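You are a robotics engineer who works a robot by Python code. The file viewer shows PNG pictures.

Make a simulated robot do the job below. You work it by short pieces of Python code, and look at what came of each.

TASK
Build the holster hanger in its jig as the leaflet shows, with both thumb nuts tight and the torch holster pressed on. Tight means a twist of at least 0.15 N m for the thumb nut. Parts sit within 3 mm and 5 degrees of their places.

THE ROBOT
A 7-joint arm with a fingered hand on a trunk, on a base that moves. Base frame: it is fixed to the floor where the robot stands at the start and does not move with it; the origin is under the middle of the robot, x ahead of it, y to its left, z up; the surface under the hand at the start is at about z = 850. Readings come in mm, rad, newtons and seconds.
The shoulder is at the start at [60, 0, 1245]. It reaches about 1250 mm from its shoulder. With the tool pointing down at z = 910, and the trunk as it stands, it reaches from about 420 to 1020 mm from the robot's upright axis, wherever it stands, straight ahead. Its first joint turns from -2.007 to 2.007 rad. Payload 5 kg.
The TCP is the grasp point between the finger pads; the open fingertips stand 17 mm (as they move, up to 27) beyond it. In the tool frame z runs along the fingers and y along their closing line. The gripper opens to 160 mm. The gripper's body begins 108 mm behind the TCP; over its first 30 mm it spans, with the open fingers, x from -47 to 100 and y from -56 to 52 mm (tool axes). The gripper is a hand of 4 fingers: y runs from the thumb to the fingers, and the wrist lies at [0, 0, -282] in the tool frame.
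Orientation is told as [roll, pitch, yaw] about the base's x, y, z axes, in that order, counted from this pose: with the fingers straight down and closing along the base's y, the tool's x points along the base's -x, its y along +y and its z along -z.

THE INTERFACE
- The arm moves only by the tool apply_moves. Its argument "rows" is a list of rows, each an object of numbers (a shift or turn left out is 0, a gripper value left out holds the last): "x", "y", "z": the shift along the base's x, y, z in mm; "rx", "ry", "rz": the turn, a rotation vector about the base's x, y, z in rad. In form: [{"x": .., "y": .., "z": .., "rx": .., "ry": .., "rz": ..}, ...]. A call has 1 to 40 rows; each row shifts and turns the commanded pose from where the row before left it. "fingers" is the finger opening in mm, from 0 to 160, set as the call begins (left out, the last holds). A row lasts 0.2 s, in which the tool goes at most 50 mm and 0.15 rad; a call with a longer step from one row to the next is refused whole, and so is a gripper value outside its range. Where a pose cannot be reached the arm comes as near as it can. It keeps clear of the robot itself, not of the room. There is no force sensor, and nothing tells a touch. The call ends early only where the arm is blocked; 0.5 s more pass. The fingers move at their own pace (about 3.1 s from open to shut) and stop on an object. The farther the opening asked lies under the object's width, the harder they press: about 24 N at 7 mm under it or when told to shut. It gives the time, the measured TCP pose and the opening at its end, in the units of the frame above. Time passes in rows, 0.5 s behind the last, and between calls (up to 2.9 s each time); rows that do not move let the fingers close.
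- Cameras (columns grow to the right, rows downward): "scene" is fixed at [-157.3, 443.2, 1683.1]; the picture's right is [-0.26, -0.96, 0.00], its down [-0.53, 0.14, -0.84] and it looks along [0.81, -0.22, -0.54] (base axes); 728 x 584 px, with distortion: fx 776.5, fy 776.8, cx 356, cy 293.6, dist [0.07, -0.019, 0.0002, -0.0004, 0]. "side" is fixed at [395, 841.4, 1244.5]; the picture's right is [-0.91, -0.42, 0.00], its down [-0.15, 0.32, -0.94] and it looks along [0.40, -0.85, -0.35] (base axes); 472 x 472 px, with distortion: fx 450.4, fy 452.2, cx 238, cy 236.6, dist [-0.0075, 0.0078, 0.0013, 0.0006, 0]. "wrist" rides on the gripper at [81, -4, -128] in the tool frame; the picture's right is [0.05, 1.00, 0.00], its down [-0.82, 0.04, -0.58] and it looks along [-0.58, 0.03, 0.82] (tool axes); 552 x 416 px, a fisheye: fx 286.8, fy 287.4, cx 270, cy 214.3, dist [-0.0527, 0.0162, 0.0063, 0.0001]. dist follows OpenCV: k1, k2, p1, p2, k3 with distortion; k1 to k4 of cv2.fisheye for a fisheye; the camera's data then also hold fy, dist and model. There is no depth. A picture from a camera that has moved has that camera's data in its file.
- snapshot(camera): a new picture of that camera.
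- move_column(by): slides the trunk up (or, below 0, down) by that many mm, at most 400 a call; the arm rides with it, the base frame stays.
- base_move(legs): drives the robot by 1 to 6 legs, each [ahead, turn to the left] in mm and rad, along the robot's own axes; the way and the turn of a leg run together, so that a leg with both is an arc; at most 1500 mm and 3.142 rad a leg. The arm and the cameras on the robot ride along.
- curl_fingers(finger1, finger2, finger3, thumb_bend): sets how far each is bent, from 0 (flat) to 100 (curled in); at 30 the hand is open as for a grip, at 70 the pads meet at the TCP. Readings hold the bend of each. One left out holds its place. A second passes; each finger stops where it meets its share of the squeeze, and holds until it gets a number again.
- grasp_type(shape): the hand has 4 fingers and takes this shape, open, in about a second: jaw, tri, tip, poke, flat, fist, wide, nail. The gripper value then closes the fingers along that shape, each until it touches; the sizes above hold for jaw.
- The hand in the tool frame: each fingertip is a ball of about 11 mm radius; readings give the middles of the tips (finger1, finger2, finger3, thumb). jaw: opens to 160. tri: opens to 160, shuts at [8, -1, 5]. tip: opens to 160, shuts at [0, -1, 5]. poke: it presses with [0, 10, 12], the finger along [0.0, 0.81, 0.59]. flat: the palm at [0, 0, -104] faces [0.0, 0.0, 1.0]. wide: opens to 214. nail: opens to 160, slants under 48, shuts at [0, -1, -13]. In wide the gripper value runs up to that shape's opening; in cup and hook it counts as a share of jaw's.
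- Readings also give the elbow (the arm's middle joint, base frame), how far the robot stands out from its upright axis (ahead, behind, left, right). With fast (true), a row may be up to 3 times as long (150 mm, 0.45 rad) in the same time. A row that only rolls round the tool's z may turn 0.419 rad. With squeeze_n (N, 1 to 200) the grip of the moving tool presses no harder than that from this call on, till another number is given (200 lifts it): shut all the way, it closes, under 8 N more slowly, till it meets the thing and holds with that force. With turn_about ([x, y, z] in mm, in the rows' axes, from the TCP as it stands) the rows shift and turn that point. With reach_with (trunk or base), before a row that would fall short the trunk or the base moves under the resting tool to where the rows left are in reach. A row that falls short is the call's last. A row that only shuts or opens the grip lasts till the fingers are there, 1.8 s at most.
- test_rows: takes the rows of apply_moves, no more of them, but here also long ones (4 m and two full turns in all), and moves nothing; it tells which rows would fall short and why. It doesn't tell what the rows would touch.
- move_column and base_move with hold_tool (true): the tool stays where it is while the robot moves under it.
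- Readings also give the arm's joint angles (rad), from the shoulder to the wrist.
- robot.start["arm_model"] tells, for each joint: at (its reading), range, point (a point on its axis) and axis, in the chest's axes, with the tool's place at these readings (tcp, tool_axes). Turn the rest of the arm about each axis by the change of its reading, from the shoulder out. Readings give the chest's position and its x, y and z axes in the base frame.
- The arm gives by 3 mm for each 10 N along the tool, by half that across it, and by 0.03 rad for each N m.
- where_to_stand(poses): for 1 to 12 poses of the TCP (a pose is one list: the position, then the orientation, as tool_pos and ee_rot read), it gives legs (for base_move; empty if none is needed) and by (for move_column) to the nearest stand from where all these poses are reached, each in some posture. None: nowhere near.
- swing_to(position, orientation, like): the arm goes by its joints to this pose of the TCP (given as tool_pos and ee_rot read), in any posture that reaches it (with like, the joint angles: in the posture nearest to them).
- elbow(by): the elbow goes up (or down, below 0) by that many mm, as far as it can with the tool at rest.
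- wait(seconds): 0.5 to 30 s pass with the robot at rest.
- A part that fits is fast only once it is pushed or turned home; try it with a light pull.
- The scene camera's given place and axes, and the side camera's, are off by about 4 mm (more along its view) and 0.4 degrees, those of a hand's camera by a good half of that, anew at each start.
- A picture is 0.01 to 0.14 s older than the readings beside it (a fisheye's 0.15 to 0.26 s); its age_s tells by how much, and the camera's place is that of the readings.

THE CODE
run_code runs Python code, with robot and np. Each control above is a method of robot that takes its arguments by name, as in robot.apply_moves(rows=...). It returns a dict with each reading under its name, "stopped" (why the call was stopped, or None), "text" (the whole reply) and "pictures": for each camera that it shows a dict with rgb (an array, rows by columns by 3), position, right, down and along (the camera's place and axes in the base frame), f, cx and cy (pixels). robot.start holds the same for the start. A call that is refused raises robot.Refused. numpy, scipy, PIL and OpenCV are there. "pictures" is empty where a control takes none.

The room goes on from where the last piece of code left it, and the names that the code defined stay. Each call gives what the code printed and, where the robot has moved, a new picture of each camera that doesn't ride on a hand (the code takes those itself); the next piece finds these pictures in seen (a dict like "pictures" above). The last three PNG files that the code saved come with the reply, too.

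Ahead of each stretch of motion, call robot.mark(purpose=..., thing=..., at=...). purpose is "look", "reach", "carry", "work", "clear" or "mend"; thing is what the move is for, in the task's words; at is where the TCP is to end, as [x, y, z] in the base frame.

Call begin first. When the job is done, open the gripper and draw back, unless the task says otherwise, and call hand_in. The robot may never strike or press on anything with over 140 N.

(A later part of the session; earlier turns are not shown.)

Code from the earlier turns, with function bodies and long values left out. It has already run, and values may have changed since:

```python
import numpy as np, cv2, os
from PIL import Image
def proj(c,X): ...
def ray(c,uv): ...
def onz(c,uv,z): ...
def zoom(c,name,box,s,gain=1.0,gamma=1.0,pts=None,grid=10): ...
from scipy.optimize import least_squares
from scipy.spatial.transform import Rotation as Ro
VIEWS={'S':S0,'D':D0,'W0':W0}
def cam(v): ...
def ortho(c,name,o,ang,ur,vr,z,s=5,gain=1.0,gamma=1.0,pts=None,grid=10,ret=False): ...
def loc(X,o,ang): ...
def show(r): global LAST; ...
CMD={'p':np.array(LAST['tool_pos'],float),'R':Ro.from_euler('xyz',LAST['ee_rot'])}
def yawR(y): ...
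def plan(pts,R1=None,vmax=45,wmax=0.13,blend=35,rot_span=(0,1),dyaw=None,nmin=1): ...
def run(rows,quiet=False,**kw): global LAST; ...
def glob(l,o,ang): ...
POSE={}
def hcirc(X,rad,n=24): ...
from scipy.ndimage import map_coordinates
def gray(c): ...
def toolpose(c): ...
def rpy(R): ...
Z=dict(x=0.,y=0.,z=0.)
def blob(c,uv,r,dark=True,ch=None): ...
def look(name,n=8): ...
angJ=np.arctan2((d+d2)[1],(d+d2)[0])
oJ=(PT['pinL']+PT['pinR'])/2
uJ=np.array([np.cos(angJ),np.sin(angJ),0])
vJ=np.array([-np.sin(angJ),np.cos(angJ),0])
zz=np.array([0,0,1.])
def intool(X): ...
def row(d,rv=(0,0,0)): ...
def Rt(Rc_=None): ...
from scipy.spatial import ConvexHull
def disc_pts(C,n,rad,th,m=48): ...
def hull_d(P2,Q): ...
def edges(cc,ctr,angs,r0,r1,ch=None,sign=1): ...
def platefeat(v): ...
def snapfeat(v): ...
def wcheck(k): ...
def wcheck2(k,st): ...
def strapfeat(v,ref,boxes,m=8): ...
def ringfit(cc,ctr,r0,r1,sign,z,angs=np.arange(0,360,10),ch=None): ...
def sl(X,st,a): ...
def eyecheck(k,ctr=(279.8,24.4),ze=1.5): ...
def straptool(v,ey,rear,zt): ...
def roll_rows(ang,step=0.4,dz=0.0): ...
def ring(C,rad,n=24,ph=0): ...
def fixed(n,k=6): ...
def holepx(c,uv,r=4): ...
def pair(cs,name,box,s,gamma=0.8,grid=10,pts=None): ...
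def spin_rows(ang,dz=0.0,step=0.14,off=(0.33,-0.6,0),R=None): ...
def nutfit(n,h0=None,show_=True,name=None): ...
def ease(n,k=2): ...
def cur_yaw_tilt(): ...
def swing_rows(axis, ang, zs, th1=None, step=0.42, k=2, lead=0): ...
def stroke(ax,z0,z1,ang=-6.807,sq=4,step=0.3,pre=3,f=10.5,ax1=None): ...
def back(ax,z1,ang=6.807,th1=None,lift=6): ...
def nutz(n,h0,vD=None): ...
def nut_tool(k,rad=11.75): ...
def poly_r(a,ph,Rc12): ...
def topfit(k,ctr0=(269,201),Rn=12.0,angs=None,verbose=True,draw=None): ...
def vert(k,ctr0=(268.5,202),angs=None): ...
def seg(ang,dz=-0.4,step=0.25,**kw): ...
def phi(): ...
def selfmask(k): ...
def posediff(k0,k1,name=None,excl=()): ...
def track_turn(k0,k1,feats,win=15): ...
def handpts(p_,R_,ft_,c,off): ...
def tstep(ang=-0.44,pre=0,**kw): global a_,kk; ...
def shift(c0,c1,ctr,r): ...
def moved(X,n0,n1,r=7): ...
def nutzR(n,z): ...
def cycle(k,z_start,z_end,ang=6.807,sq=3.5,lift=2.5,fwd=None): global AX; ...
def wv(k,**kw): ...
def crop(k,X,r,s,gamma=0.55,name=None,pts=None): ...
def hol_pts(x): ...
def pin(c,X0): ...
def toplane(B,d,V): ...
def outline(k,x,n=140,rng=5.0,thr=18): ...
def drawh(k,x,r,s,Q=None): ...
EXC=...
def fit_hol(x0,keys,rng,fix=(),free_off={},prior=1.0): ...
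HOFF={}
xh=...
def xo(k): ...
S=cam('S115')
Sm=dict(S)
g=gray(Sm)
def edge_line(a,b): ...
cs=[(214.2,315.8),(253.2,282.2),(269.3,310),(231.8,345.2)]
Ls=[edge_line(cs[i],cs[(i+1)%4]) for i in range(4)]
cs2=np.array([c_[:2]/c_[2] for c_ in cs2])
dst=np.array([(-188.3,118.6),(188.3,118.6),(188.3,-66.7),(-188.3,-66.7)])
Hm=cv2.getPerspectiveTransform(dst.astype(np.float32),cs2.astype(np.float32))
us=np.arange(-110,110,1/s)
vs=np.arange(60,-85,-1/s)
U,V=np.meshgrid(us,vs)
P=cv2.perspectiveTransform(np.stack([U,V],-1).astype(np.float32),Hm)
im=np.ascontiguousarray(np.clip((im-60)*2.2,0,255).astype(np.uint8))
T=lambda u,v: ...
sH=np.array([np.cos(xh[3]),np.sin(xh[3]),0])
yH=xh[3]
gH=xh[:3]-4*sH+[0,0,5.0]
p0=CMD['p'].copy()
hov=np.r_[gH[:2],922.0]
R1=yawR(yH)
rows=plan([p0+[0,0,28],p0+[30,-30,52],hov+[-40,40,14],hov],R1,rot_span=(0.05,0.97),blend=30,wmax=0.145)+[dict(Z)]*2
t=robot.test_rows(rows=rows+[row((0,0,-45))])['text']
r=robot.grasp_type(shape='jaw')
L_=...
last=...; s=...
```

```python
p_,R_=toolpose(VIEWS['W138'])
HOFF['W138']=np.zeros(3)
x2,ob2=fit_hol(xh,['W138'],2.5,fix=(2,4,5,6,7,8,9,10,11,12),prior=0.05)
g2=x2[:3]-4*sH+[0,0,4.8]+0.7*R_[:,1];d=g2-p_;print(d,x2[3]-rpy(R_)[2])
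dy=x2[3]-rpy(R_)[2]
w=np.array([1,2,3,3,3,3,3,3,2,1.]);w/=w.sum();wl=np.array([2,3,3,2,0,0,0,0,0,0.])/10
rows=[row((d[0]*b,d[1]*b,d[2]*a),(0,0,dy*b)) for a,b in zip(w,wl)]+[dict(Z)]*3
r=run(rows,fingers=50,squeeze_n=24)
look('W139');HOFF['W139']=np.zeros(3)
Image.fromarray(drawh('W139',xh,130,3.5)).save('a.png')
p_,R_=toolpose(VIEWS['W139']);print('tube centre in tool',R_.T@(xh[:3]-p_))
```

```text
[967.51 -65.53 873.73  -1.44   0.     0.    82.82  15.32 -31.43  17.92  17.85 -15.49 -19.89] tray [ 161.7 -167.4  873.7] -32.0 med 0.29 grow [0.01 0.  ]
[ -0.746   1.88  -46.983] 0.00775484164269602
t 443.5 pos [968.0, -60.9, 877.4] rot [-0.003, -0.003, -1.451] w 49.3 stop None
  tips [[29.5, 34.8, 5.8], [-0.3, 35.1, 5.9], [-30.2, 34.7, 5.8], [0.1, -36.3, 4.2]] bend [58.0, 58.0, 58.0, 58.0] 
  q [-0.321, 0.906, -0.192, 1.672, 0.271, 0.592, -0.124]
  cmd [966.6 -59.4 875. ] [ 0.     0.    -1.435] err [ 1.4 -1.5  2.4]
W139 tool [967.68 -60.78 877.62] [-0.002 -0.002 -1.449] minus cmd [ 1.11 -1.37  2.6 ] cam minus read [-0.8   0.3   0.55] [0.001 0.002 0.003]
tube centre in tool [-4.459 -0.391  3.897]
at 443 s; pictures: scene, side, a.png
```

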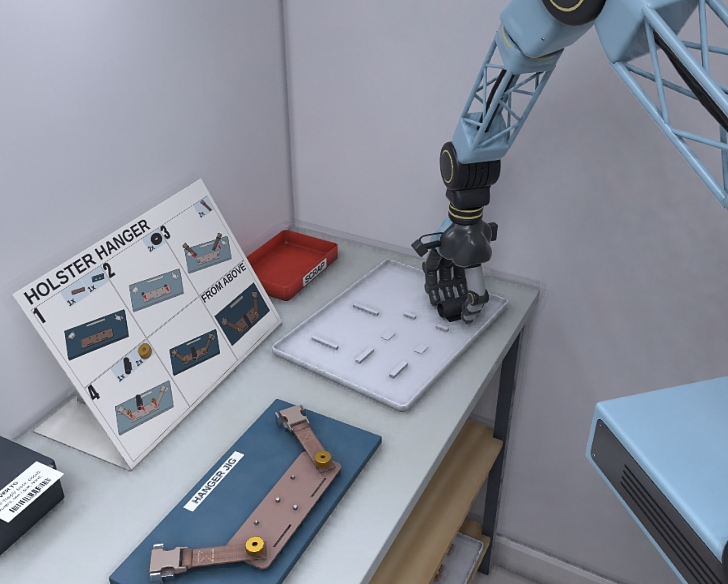

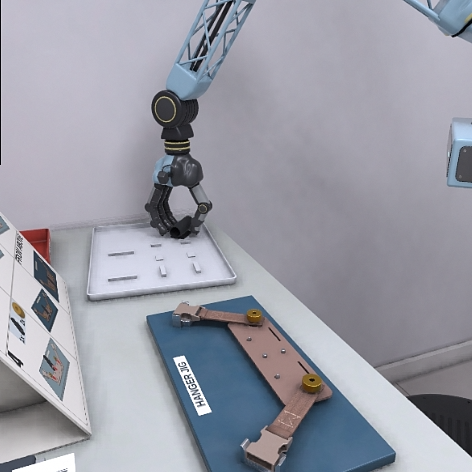

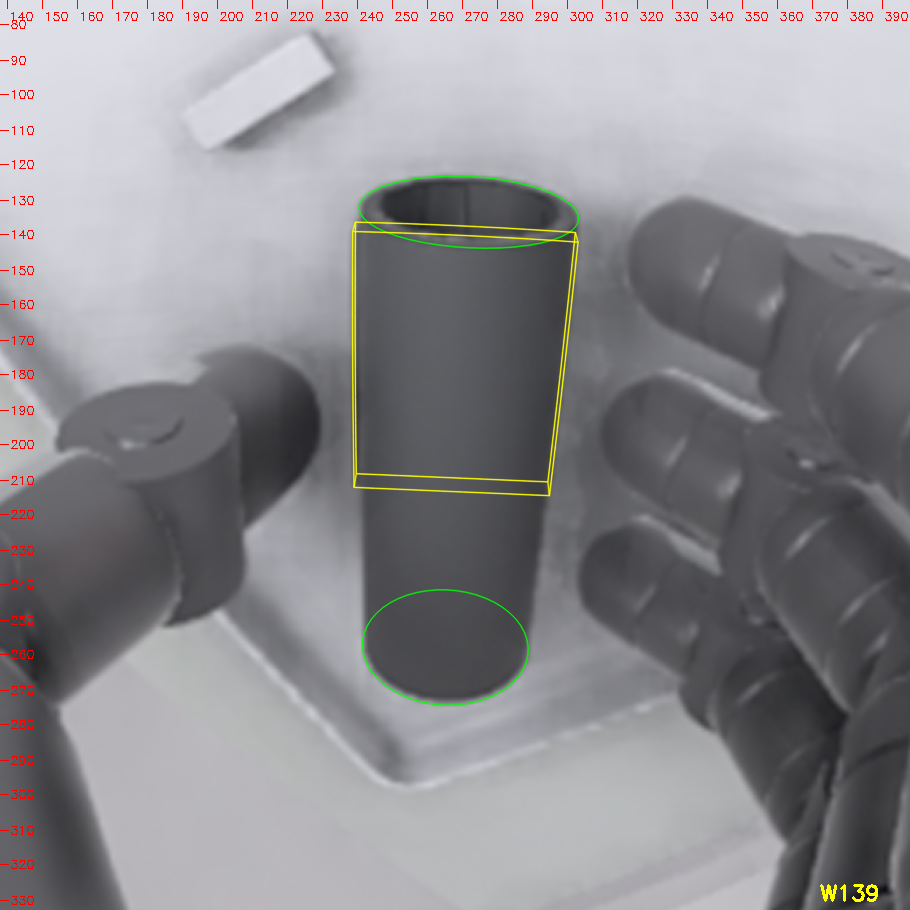

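```python
r=run([row((0,0,0.8))]+[dict(Z)]*6,fingers=20,squeeze_n=24)
look('W140')
if 25<r['grip_width']<35:
    robot.mark(purpose='carry',thing='torch holster',at=[567,339,902])
    r=run([row((0,0,4)),row((0,0,9)),row((0,0,10)),row((0,0,6))]+[dict(Z)]*3)
    look('W141');D,S=fixed(141,8)
p0_,R0_=toolpose(VIEWS['W139']);p_,R_=toolpose(VIEWS['W141'])
x3=xh.copy();x3[:3]=p_+R_@np.array([-4.5,-0.6,4.7])
Image.fromarray(np.hstack([drawh('W140',xh,100,3.8),drawh('W141',x3,100,3.8)])).save('a.png')
Image.fromarray(np.hstack([drawh('S141',x3,35,10),drawh('D141',x3,25,14)])).save('b.png')
```

```text
t 445.6 pos [966.5, -61.2, 879.3] rot [-0.003, -0.003, -1.451] w 28.5 stop None
  tips [[29.8, 23.7, 5.8], [0.5, 24.2, 6.0], [-29.7, 24.5, 6.1], [-0.1, -23.6, 3.2]] bend [63.0, 63.0, 63.0, 63.0] 
  q [-0.319, 0.906, -0.192, 1.672, 0.269, 0.592, -0.126]
  cmd [966.6 -59.4 875.8] [ 0.     0.    -1.435] err [-0.1 -1.8  3.5]
W140 tool [966.66 -60.88 878.91] [-0.002 -0.002 -1.45 ] minus cmd [ 0.09 -1.47  3.09] cam minus read [ 0.41  0.79 -0.98] [0.002 0.002 0.003]
t 447.1 pos [967.5, -60.6, 907.7] rot [0.002, -0.003, -1.441] w 28.5 stop None
  tips [[29.8, 23.7, 5.8], [0.5, 24.2, 6.0], [-29.7, 24.5, 6.1], [-0.1, -23.6, 3.2]] bend [63.0, 63.0, 63.0, 63.0] 
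  q [-0.326, 0.859, -0.199, 1.682, 0.255, 0.625, -0.122]
  cmd [966.6 -59.4 904.8] [ 0.     0.    -1.435] err [ 0.9 -1.2  2.9]
W141 tool [967.11 -61.01 907.77] [ 0.    -0.002 -1.44 ] minus cmd [ 0.54 -1.59  2.96] cam minus read [-0.98 -1.02  0.18] [-0.003  0.002  0.001]
at 447 s; pictures: scene, side, a.png, b.png
```

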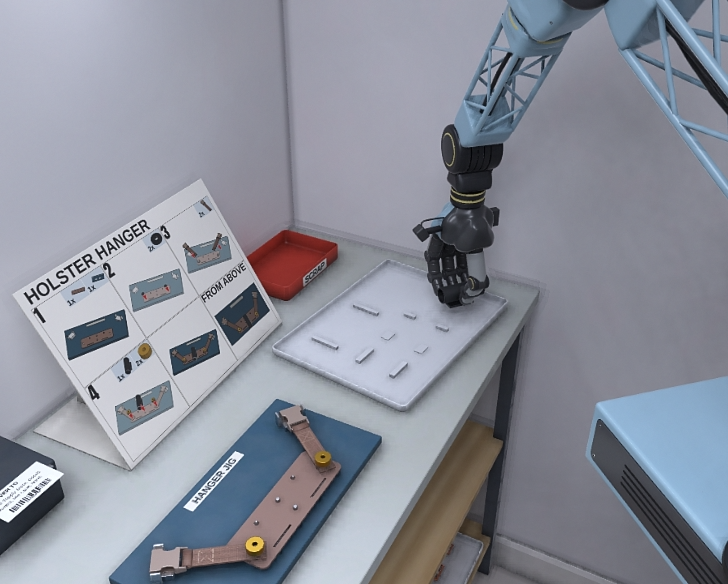

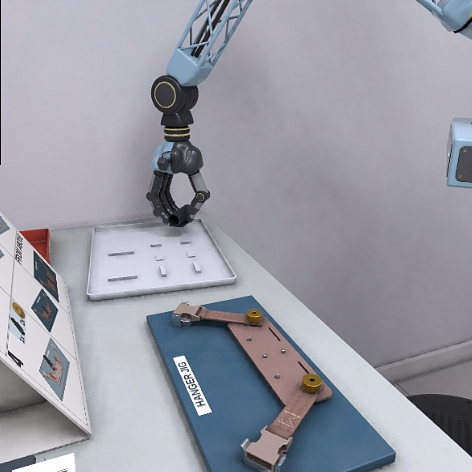

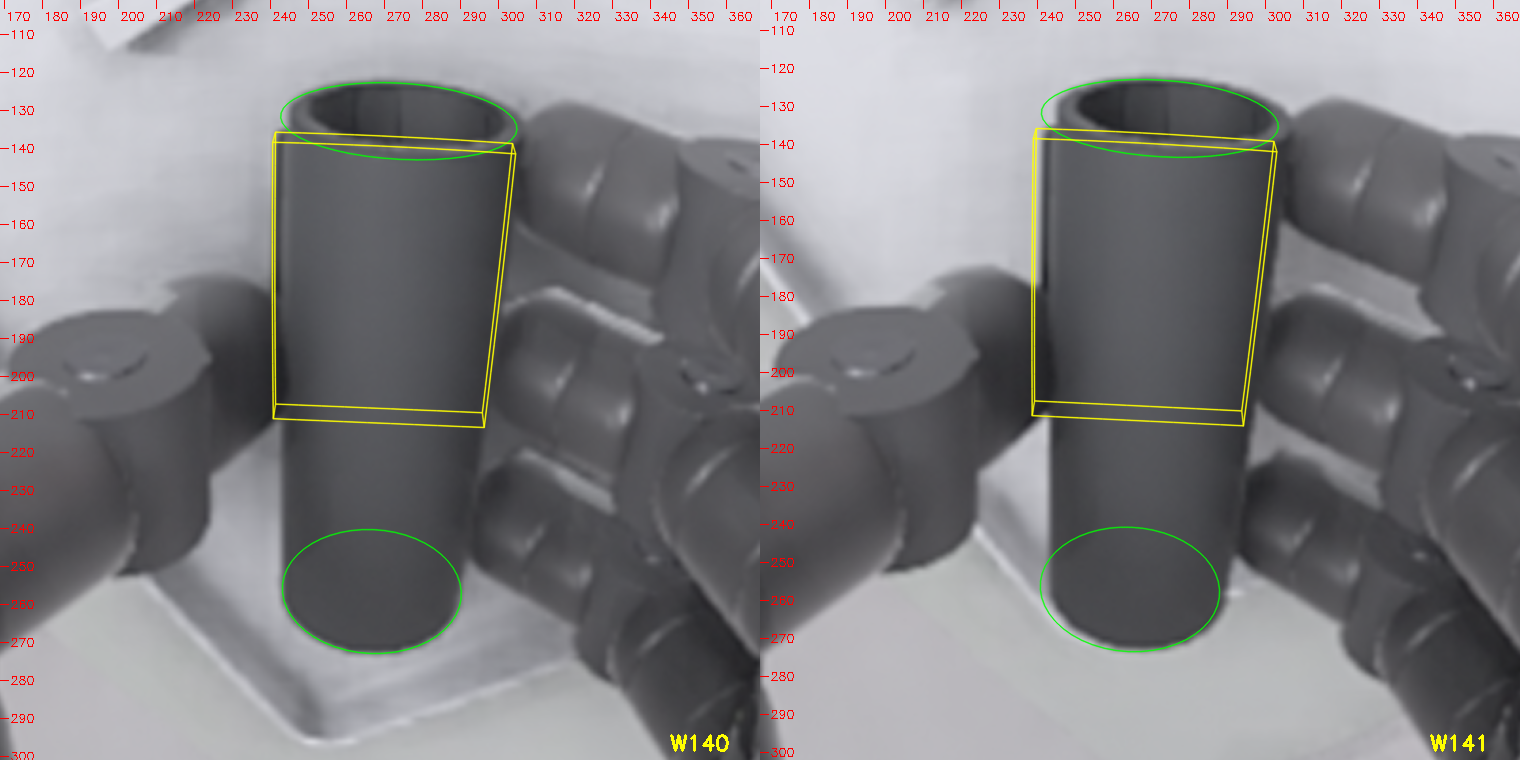

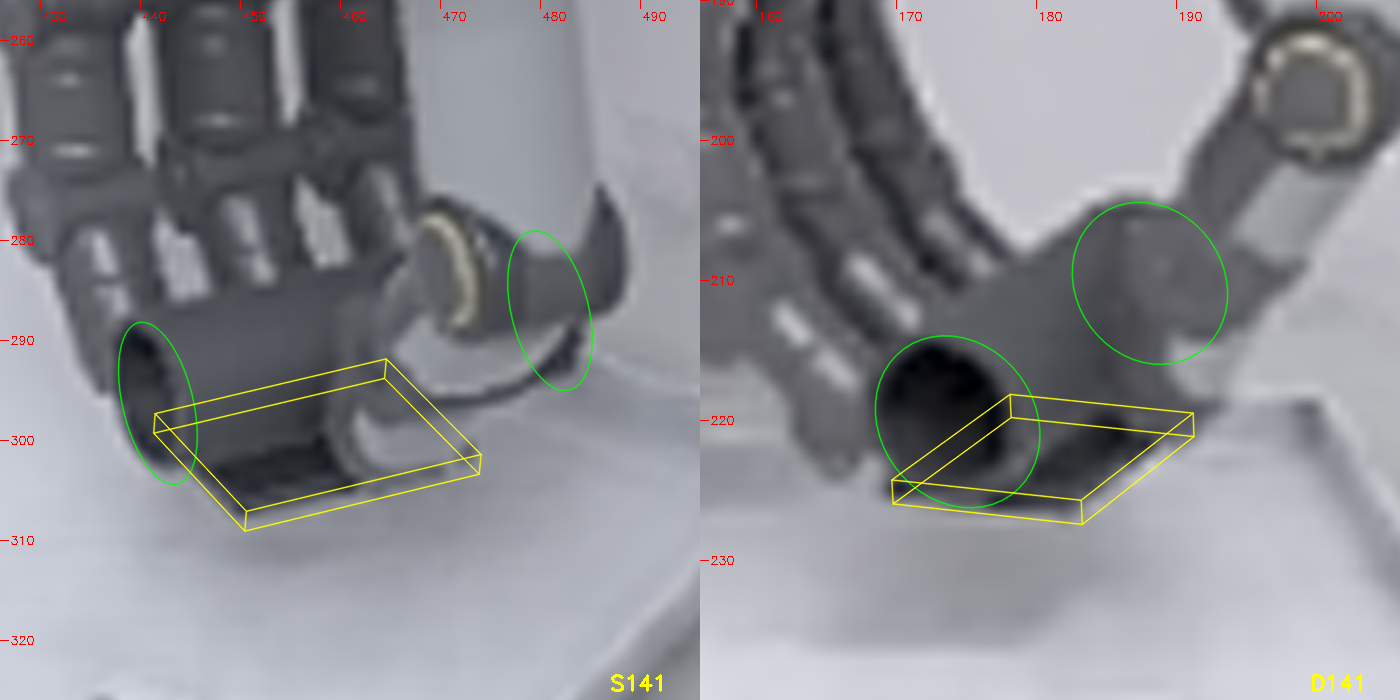

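```python
EXC['W141']=lambda u,v:(u>285 and v>126 and not(156<v<180 or 205<v<222)) or (u<250 and 172<v<212)
HOFF['W141']=np.zeros(3);x3[:3]=p_+R_@np.array([-4.5,0.6,4.7])
for rng in (3,2): x3,ob3=fit_hol(x3,['W141'],rng,fix=(5,6,7,8,9,10,11,12),prior=0.02)
hT=R_.T@(x3[:3]-p_);print('centre in tool',hT,'yaw rel',x3[3]-rpy(R_)[2],'pitch',x3[4])
Image.fromarray(drawh('W141',x3,100,4.5,ob3['W141'][4])).save('a.png')
D,S=cam('D141'),cam('S141')
sn0=[glob([-1,-4,881],oJ,angJ),glob([-1.3,-32,881],oJ,angJ)]
def patch(c,X,r,s,pts=None,gamma=0.9):
    q_=proj(c,X)[0];u,v=int(round(q_[0])),int(round(q_[1]));zoom(c,'_t.png',(u-r,v-r,u+r,v+r),s,gamma=gamma,grid=5,pts=None if pts is None else proj(c,pts));im=np.array(Image.open('_t.png'));os.remove('_t.png');return im
Image.fromarray(np.hstack([patch(c,X,8,24,np.r_[hcirc(X,3.25,8),hcirc(X-4.6*zz,3.25,8)]) for c in (S,D) for X in sn0])).save('b.png')
```

```text
[968.62 -64.95 902.89  -1.45  -0.01   0.    82.82  15.32 -31.43  17.92  17.85 -15.49 -19.89] tray [ 162.  -166.2  902.9] -32.3 med 0.26 grow [0.01 0.  ]
[968.61 -64.92 903.06  -1.45  -0.     0.    82.82  15.32 -31.43  17.92  17.85 -15.49 -19.89] tray [ 162.  -166.1  903.1] -32.3 med 0.22 grow [0.01 0.  ]
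centre in tool [-4.059  0.976  4.716] yaw rel -0.006756231848911609 pitch -0.0034334477312234404
at 447 s; pictures: a.png, b.png
```

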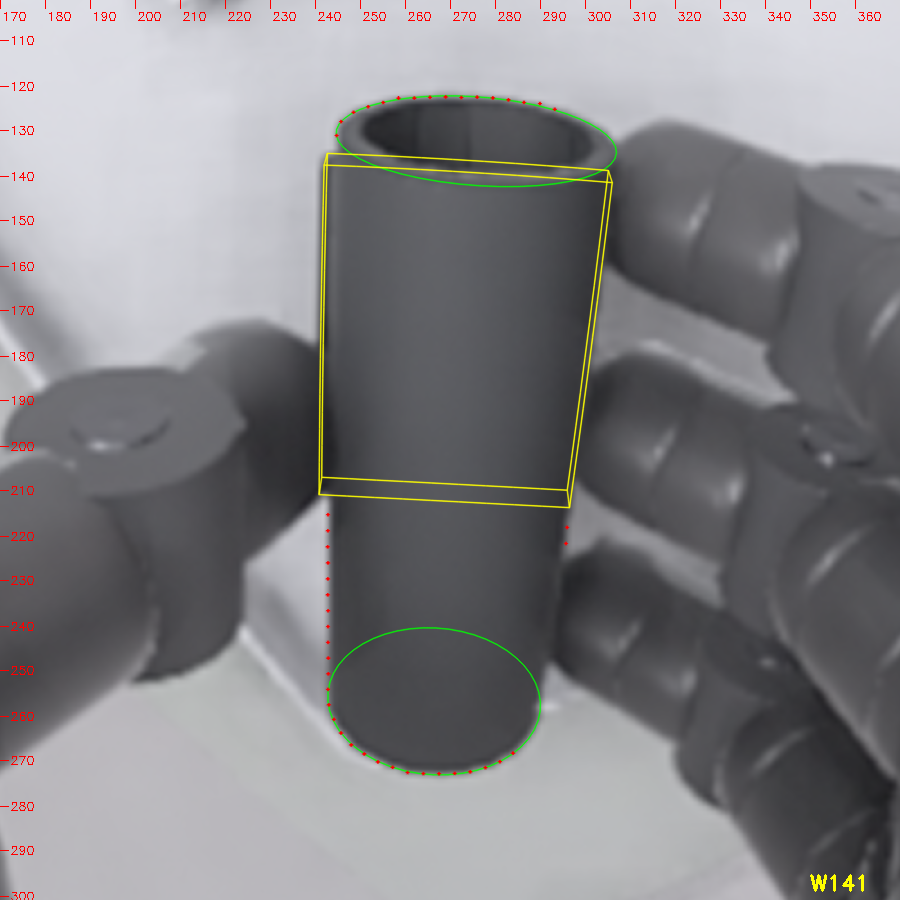

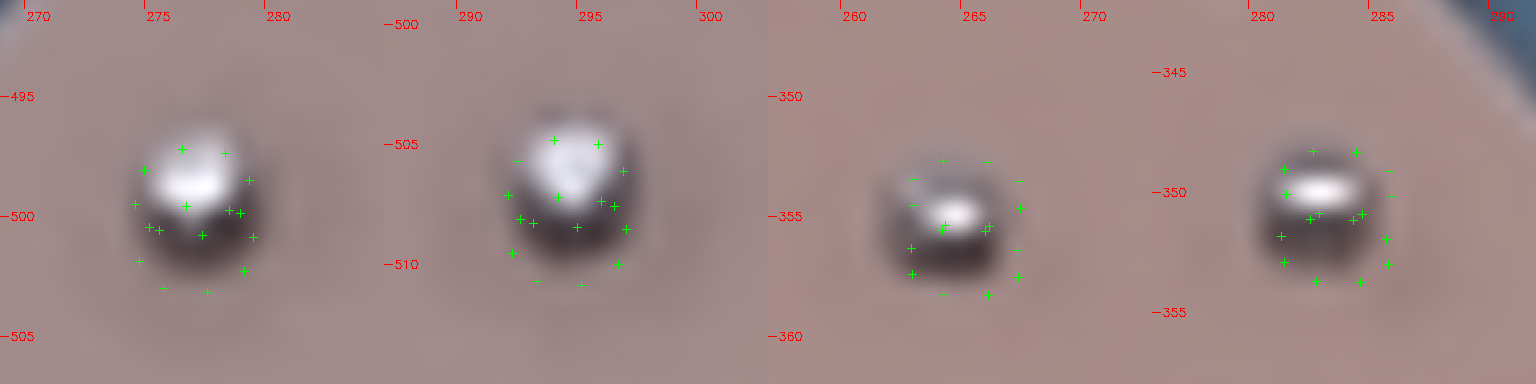

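```python
sh=[[(0.1,-0.75),(-0.9,-0.4)],[(0.2,-0.8),(-0.6,-0.3)]];SN=[]
for X,(a,b) in zip(sn0,sh):
    Xm=X-2.3*zz;f=lambda d:np.r_[proj(S,Xm+np.r_[d,0])[0]-proj(S,Xm)[0]-a,proj(D,Xm+np.r_[d,0])[0]-proj(D,Xm)[0]-b]
    s_=least_squares(f,np.zeros(2));SN.append(X+np.r_[s_.x,0]);print(SN[-1],loc(SN[-1],oJ,angJ),s_.fun)
hL=nutz(141,np.array([504.5,396,893.3]));hR=nutzR(141,893.3)
print(loc(hL,oJ,angJ),loc(hR,oJ,angJ),np.linalg.norm(hL-hR))
aN=np.arctan2(*(hR-hL)[1::-1]);mid=(hL+hR)/2;print('plate angle',aN,angJ,[loc(X,mid,aN).round(2) for X in SN])
# the same from wrist views
for k,uvs in (('W108',[(168.3,62.8),(223.8,41)]),('W126',[(119,141),(120.8,186)])):
    c=cam(k);P=[onz(c,blob(c,uv,7,dark=False),881)[0] for uv in uvs];print(k,[loc(X,oJ,angJ).round(2) for X in P],np.linalg.norm(P[0]-P[1]))
```

```text
[581.974 353.56  881.   ] [  0.24   -3.312 881.   ] [-0.027 -0.059  0.051  0.007]
[562.326 333.224 881.   ] [ -0.153 -31.586 881.   ] [-0.009  0.095 -0.053 -0.088]
141 scene [254.3  543.45] side [311.59 379.56] top [505.75 395.36 893.36]
141 scene [322.39 456.38] side [254.   312.55] top [628.87 279.55 893.97]
[-83.927 -25.046 893.365] [ 85.096 -25.138 893.97 ] 169.0244843368548
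plate angle -0.7548490088169314 -0.7543042091849631 [array([ -0.36,  21.78, 881.  ]), array([ -0.73,  -6.49, 881.  ])]
W108 [array([ -2.07,  -4.6 , 881.  ]), array([ -1.78, -32.6 , 881.  ])] 28.00659996932123
W126 [array([  0.05,  -4.69, 881.  ]), array([ -0.61, -32.6 , 881.  ])] 27.92231677424712
at 447 s; pictures: none, as the robot has not moved
```

```python
SC=(SN[0]+SN[1])/2;bT_=hT+np.array([6.75,-0.05,19.9])
R1=yawR(-2.312);hov=np.r_[(SC+[-1.6,0.0,0]-Rt(R1)@bT_)[:2],908.6];print(hov)
robot.mark(purpose='carry',thing='torch holster',at=[round(hov[0],1),round(hov[1],1),901])
p0=CMD['p'].copy()
rows=plan([p0+[0,0,20],p0+[-45,45,38],hov+[40,-40,34],hov+[0,0,18],hov],R1,rot_span=(0.05,0.9),blend=30)+[dict(Z)]*4
t=robot.test_rows(rows=rows+[row((0,0,-25))])['text'];print(len(rows),t);assert t.startswith('every')
r=run(rows)
look('W142');D,S=fixed(142,10);p_,R_=toolpose(VIEWS['W142'])
x4=x3.copy();x4[:3]=p_+R_@hT;x4[3]=rpy(R_)[2]-0.0068
x4f=x4.copy();x4f[:3]+=[1.8,0.2,0]
Image.fromarray(drawh('W142',x4,200,2.6)).save('a.png')
Image.fromarray(np.hstack([drawh('S142',x4f,45,8.5),drawh('D142',x4f,45,8.5)])).save('b.png')
Image.fromarray(np.hstack([crop('S142',x4f[:3],45,8.5),crop('D142',x4f[:3],45,8.5)])).save('c.png')
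```

```text
[568.05  342.032 908.6  ]
20 every row is in reach
fingertips at the last pose, as now bent (base frame): [[607.0, 346.0, 881.0], [586.0, 324.0, 881.0], [566.0, 302.0, 881.0], [551.0, 357.0, 884.0]]
t 451.3 pos [571.2, 338.7, 912.9] rot [-0.001, 0.001, -2.325] w 28.4 stop None
  tips [[29.8, 23.7, 5.8], [0.5, 24.2, 6.0], [-29.7, 24.5, 6.1], [-0.1, -23.6, 3.2]] bend [64.0, 64.0, 64.0, 63.0] 
  q [-1.393, 0.787, -0.426, 1.936, 0.599, 0.545, 1.328]
  cmd [568.1 342.  908.6] [ 0.     0.    -2.312] err [ 3.1 -3.3  4.3]
W142 tool [570.98 338.16 912.59] [-0.     0.003 -2.323] minus cmd [ 2.93 -3.87  3.99] cam minus read [-0.54 -1.35 -0.78] [0.002 0.003 0.003]
at 451 s; pictures: scene, side, a.png, b.png, c.png
```

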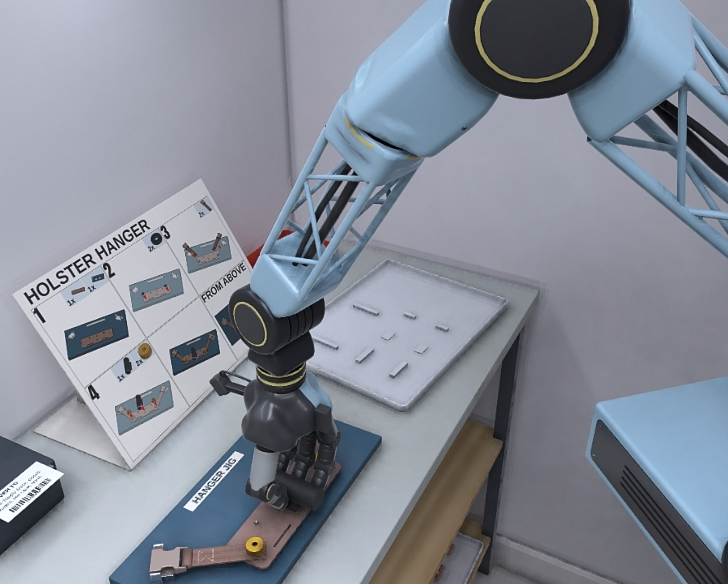

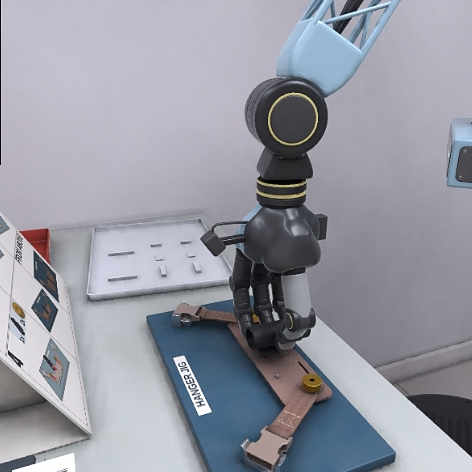

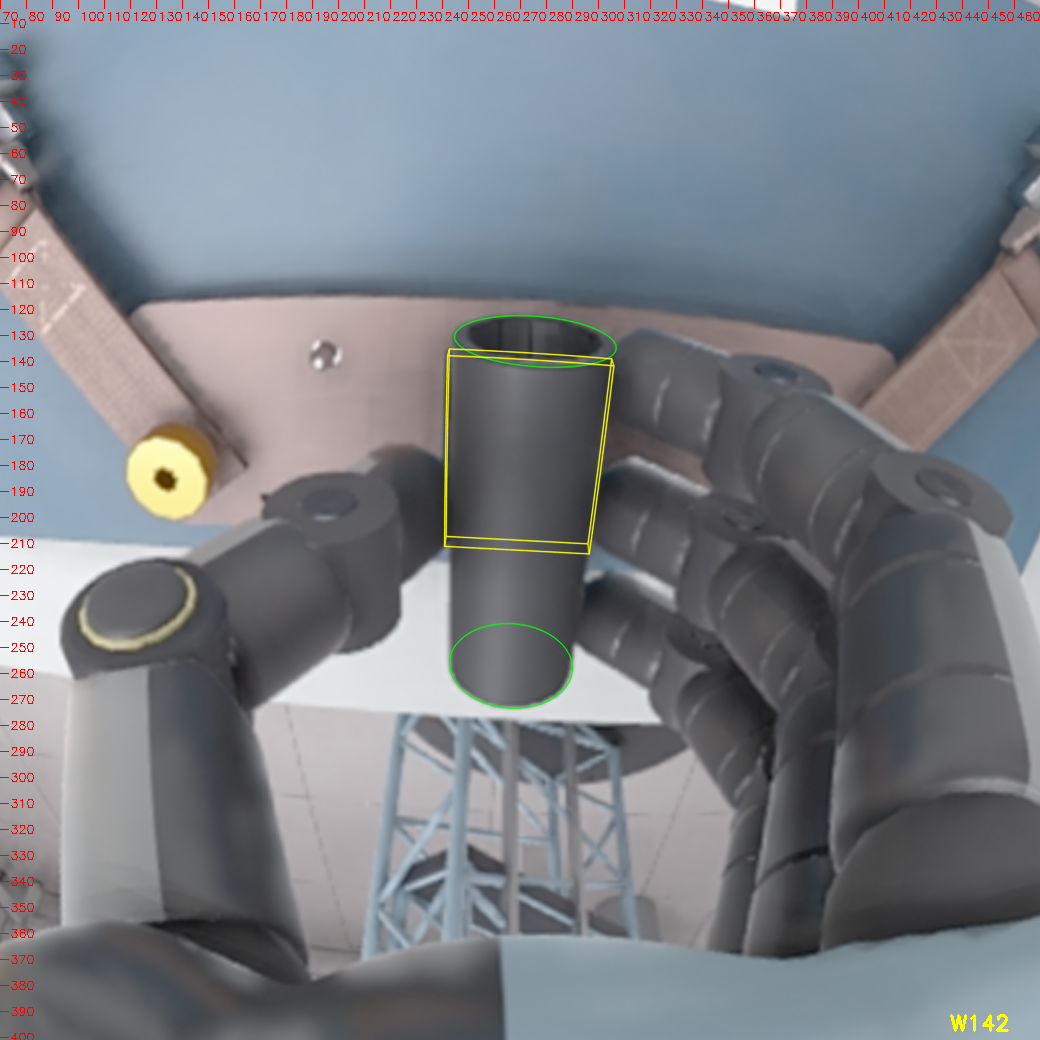

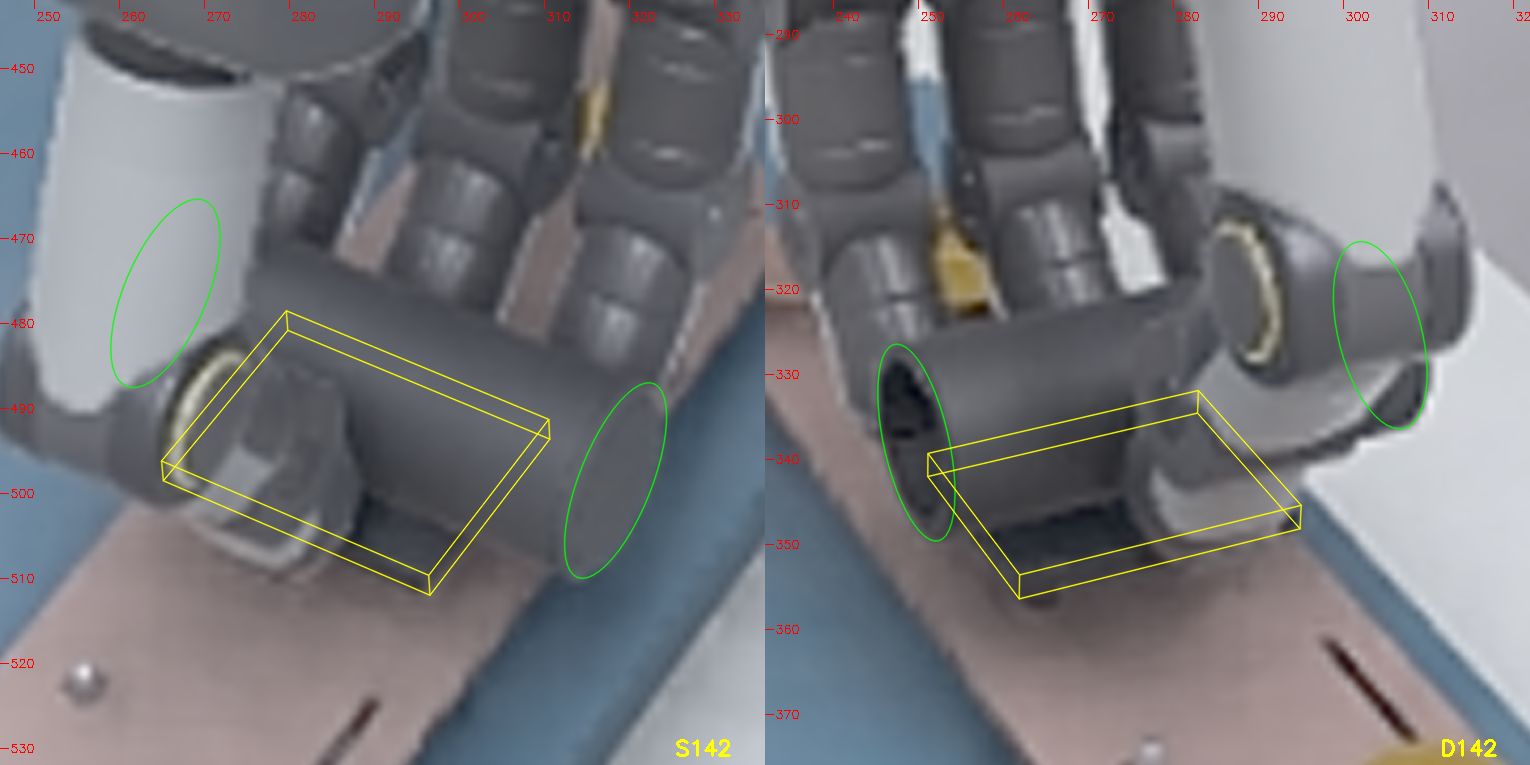

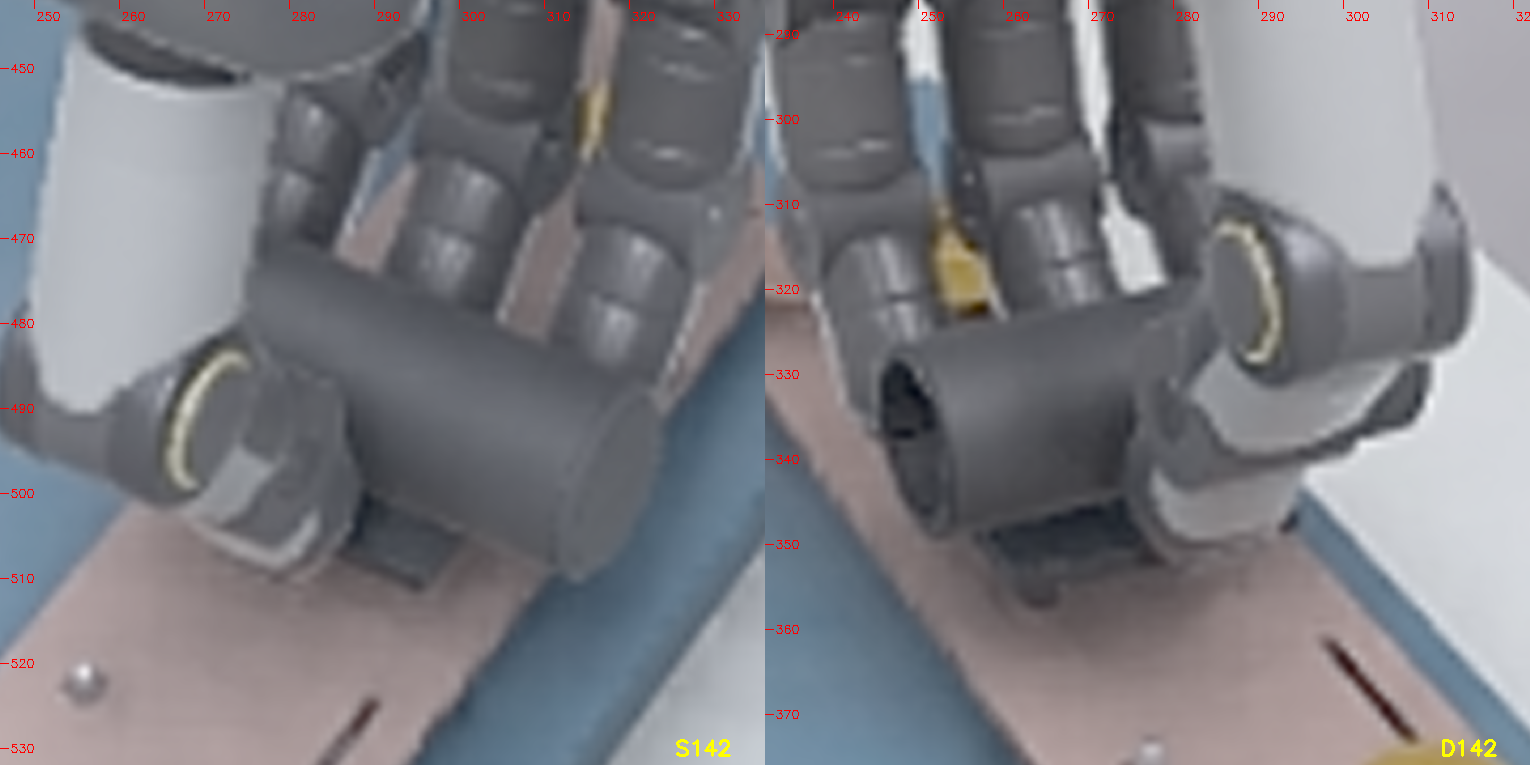

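```python
def edge_pts(c,X3,N3,rng=1.6,ch=None):
    g=gray(c) if ch is None else c['rgb']@np.array(ch);out=[]
    for X,N in zip(X3,N3):
        p=proj(c,X)[0];n=proj(c,X+N*0.5)[0]-p;n/=np.linalg.norm(n);tt=np.arange(-rng,rng,0.02);Q=p+np.outer(tt,n)
        pr=map_coordinates(g,[Q[:,1],Q[:,0]],order=3);out.append(Q[np.argmax(np.gradient(pr))])
    return np.array(out)
# silhouette points of the holster against lighter ground, fixed cameras
def sil(k,x,box_uv,rng=1.8,thr=10):
    c=cam(k);B,d=pin(c,x[:3]);cyl,box=hol_pts(x);Pc,Pb=toplane(B,d,cyl-c['position']),toplane(B,d,box-c['position'])
    g=gray(c);out=[];mmpx=d/c['f']
    for P,O in ((Pc,Pb),(Pb,Pc)):
        H_=P[ConvexHull(P).vertices];H_=np.r_[H_,H_[:1]];s=np.r_[0,np.cumsum(np.linalg.norm(np.diff(H_,axis=0),axis=1))]
        for t in np.arange(0,s[-1],1.2):
            i=min(np.searchsorted(s,t,'right')-1,len(H_)-2);e=(H_[i+1]-H_[i]);e/=np.linalg.norm(e);p=H_[i]+e*(t-s[i]);nn=np.array([e[1],-e[0]])
            if hull_d(O,[p])[0]<1.5: continue
            tt=np.arange(-rng,rng,0.03)*mmpx;Q=p+np.outer(tt,nn);uv=proj(c,c['position']+np.c_[Q,np.full(len(Q),d)]@B);m=uv[len(uv)//2]
            if not any(b[0]<m[0]<b[2] and b[1]<m[1]<b[3] for b in box_uv): continue
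            pr=map_coordinates(g,[uv[:,1],uv[:,0]],order=3);j=np.argmax(np.gradient(pr))
            if pr[-1]-pr[0]>thr and 3<j<len(tt)-3: out.append(uv[j])
    return np.array(out)
def fit_fixed(x0,n,bS,bD,free=(0,1,2,3,5),pri=(3,3,1.0,0.004,0.03)):
    x=x0.copy()
    for it in range(3):
        obs={k:sil(k,x,b) for k,b in (('S%d'%n,bS),('D%d'%n,bD))}
        def res(y):
            x_=x0.copy();x_[list(free)]+=y;cyl,box=hol_pts(x_);out=[y/np.array(pri)]
            for k,Q in obs.items():
                c=cam(k);B,d=pin(c,x0[:3]);P=toplane(B,d,ray(c,Q))
                out.append((np.minimum(hull_d(toplane(B,d,cyl-c['position']),P),hull_d(toplane(B,d,box-c['position']),P))/(d/c['f'])+0.05)/0.4)
            return np.concatenate(out)
        s_=least_squares(res,np.zeros(len(free)),loss='soft_l1',x_scale=np.array(pri));x=x0.copy();x[list(free)]+=s_.x
    print('fit',s_.x.round(3),'med',np.median(np.abs(s_.fun)).round(2),{k:len(v) for k,v in obs.items()});return x,obs
def base_c(x):
    Rm=Ro.from_euler('xyz',[x[5],x[4],x[3]]).as_matrix();return x[:3]+Rm@np.array([(x[8]+x[9])/2,0,x[12]])
bS=[(287,500,330,515),(319,492,330,505),(285,468,291,477),(304,476,309,484)];bD=[(240,338,253,352),(252,348,261,357),(269,350,277,357),(252,318,260,327),(273,316,280,322)]
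xf,obf=fit_fixed(x4f,142,bS,bD)
print('fixed: base-snaps (u,v,z)',(loc(base_c(xf),oJ,angJ)-loc(SC,oJ,angJ)).round(2),'yaw',xf[3],'roll',xf[5])
Image.fromarray(np.hstack([drawh(k,xf,45,8.5,obf[k]) for k in ('S142','D142')])).save('b.png')
W=cam('W142');qn=blob(W,(134,185.7),7);nW=onz(W,qn,893.4)[0];print('left nut by wrist',nW,'fixed-wrist',hL-nW)
us=np.r_[np.arange(-70,-14,8),np.arange(20,70,8)];Xe=np.array([glob([u,14.5,876.4],oJ,angJ) for u in us])
Qe=edge_pts(W,Xe,[-vJ]*len(us),rng=5,ch=[1,0,-0.8]);Le=np.array([loc(X,oJ,angJ) for X in onz(W,Qe,876.4)]);pf_=np.polyfit(Le[:,0],Le[:,1],1);print('plate far edge',pf_,np.std(Le[:,1]-np.polyval(pf_,Le[:,0])))
print('wrist: base',loc(base_c(x4),oJ,angJ).round(2),'left nut',loc(nW,oJ,angJ).round(2),'yaw rel jig',x4[3]-(angJ-np.pi/2))
c=cam('W126');Qe=edge_pts(c,Xe,[-vJ]*len(us),rng=5,ch=[1,0,-0.8]);Le=np.array([loc(X,oJ,angJ) for X in onz(c,Qe,876.4)]);print('W126 edge',np.polyfit(Le[:,0],Le[:,1],1))
```

```text
fit [-0.401  0.908  0.735  0.001 -0.017] med 0.3 {'S142': 31, 'D142': 39}
fixed: base-snaps (u,v,z) [ 3.68 -0.21  7.69] yaw -2.329198157058259 roll -0.016259810977827287
left nut by wrist [503.242 395.059 893.4  ] fixed-wrist [ 2.512  0.299 -0.035]
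plate far edge [-0.004 13.905] 0.16956065645271548
wrist: base [  3.81 -19.42 887.95] left nut [-85.55 -26.98 893.4 ] yaw rel jig -0.005068648663545616
W126 edge [-0.021 14.058]
at 451 s; pictures: b.png
```

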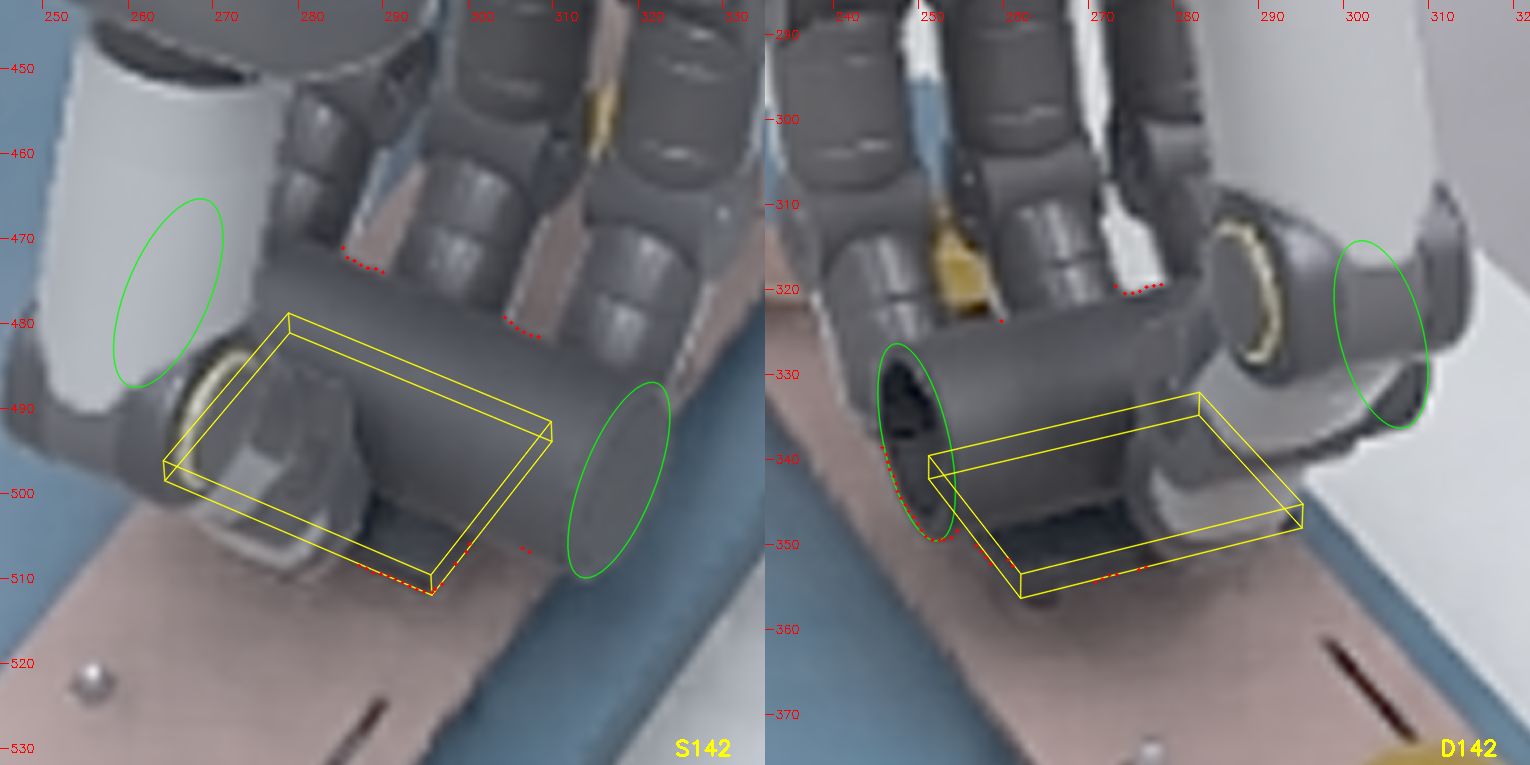

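```python
qp=blob(W,(194.7,137.6),6.5,dark=False,ch=[-1,0,1]);print('pin by wrist',qp,loc(onz(W,(194.8,137.7),877.5)[0],oJ,angJ))
d=-4.3*uJ+0.3*vJ
r=run([row(d*0.5+[0,0,-1.5]),row(d*0.5+[0,0,-2.5]),row((0,0,-1.7))]+[dict(Z)]*4)
def holcheck(n,draw=True):
    global x4,xf
    look('W%d'%n);fixed(n,10);p_,R_=toolpose(VIEWS['W%d'%n]);W=cam('W%d'%n)
    x4=x3.copy();x4[:3]=p_+R_@hT;x4[3]=rpy(R_)[2]-0.0068
    x0=x4.copy();x0[:3]+=[1.4,1.1,0.6]
    dS=proj(cam('S%d'%n),x0[:3])[0]-proj(cam('S142'),XF142[:3])[0];dD=proj(cam('D%d'%n),x0[:3])[0]-proj(cam('D142'),XF142[:3])[0]
    mv=lambda B,d:[(b[0]+d[0],b[1]+d[1],b[2]+d[0],b[3]+d[1]) for b in B]
    xf,obf=fit_fixed(x0,n,mv(bS,dS),mv(bD,dD))
    print('fixed: base-snaps (u,v,z)',(loc(base_c(xf),oJ,angJ)-loc(SC,oJ,angJ)).round(2),'yaw',xf[3].round(4),'roll',xf[5].round(3))
    qn=blob(W,proj(W,hL-[2.5,0.3,0])[0],7);nW=onz(W,qn,893.4)[0]
    Qe=edge_pts(W,Xe,[-vJ]*len(us),rng=5,ch=[1,0,-0.8]);Le=np.array([loc(X,oJ,angJ) for X in onz(W,Qe,876.4)]);pf_=np.polyfit(Le[:,0],Le[:,1],1)
    b=loc(base_c(x4),oJ,angJ);nl=loc(nW,oJ,angJ)
    print('wrist: du',(b[0]-nl[0]-84.0).round(2),'dv nut',(b[1]-nl[1]-7.6).round(2),'dv edge',(b[1]-pf_[1]+32.7).round(2),'z',b[2].round(2),'yaw',(x4[3]-(angJ-np.pi/2)-pf_[0]).round(4))
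    if draw:
        Image.fromarray(np.hstack([drawh(k,xf,45,8.5,obf[k]) for k in ('S%d'%n,'D%d'%n)])).save('b.png')
        Image.fromarray(drawh('W%d'%n,x4,160,3)).save('a.png')
XF142=xf.copy()
holcheck(143)
```

```text
pin by wrist [195.498 138.622] [-44.825  -0.667 877.5  ]
t 452.8 pos [566.4, 344.0, 907.3] rot [-0.001, 0.001, -2.325] w 28.4 stop None
  tips [[29.8, 23.7, 5.8], [0.5, 24.2, 6.0], [-29.7, 24.5, 6.1], [-0.1, -23.6, 3.2]] bend [64.0, 64.0, 64.0, 63.0] 
  q [-1.396, 0.798, -0.419, 1.93, 0.604, 0.539, 1.335]
  cmd [565.1 345.2 902.9] [ 0.     0.    -2.312] err [ 1.3 -1.2  4.4]
W143 tool [565.98 343.88 906.81] [ 0.001  0.001 -2.324] minus cmd [ 0.86 -1.32  3.91] cam minus read [-1.05 -0.3  -1.21] [0.003 0.001 0.002]
fit [ 0.211 -0.942 -0.13   0.002 -0.01 ] med 0.28 {'S143': 30, 'D143': 42}
fixed: base-snaps (u,v,z) [-2.94 -0.02  1.65] yaw -2.3286 roll -0.009
wrist: du -1.44 dv nut 0.99 dv edge -0.24 z 882.18 yaw -0.0114
at 453 s; pictures: scene, side, b.png, a.png
```

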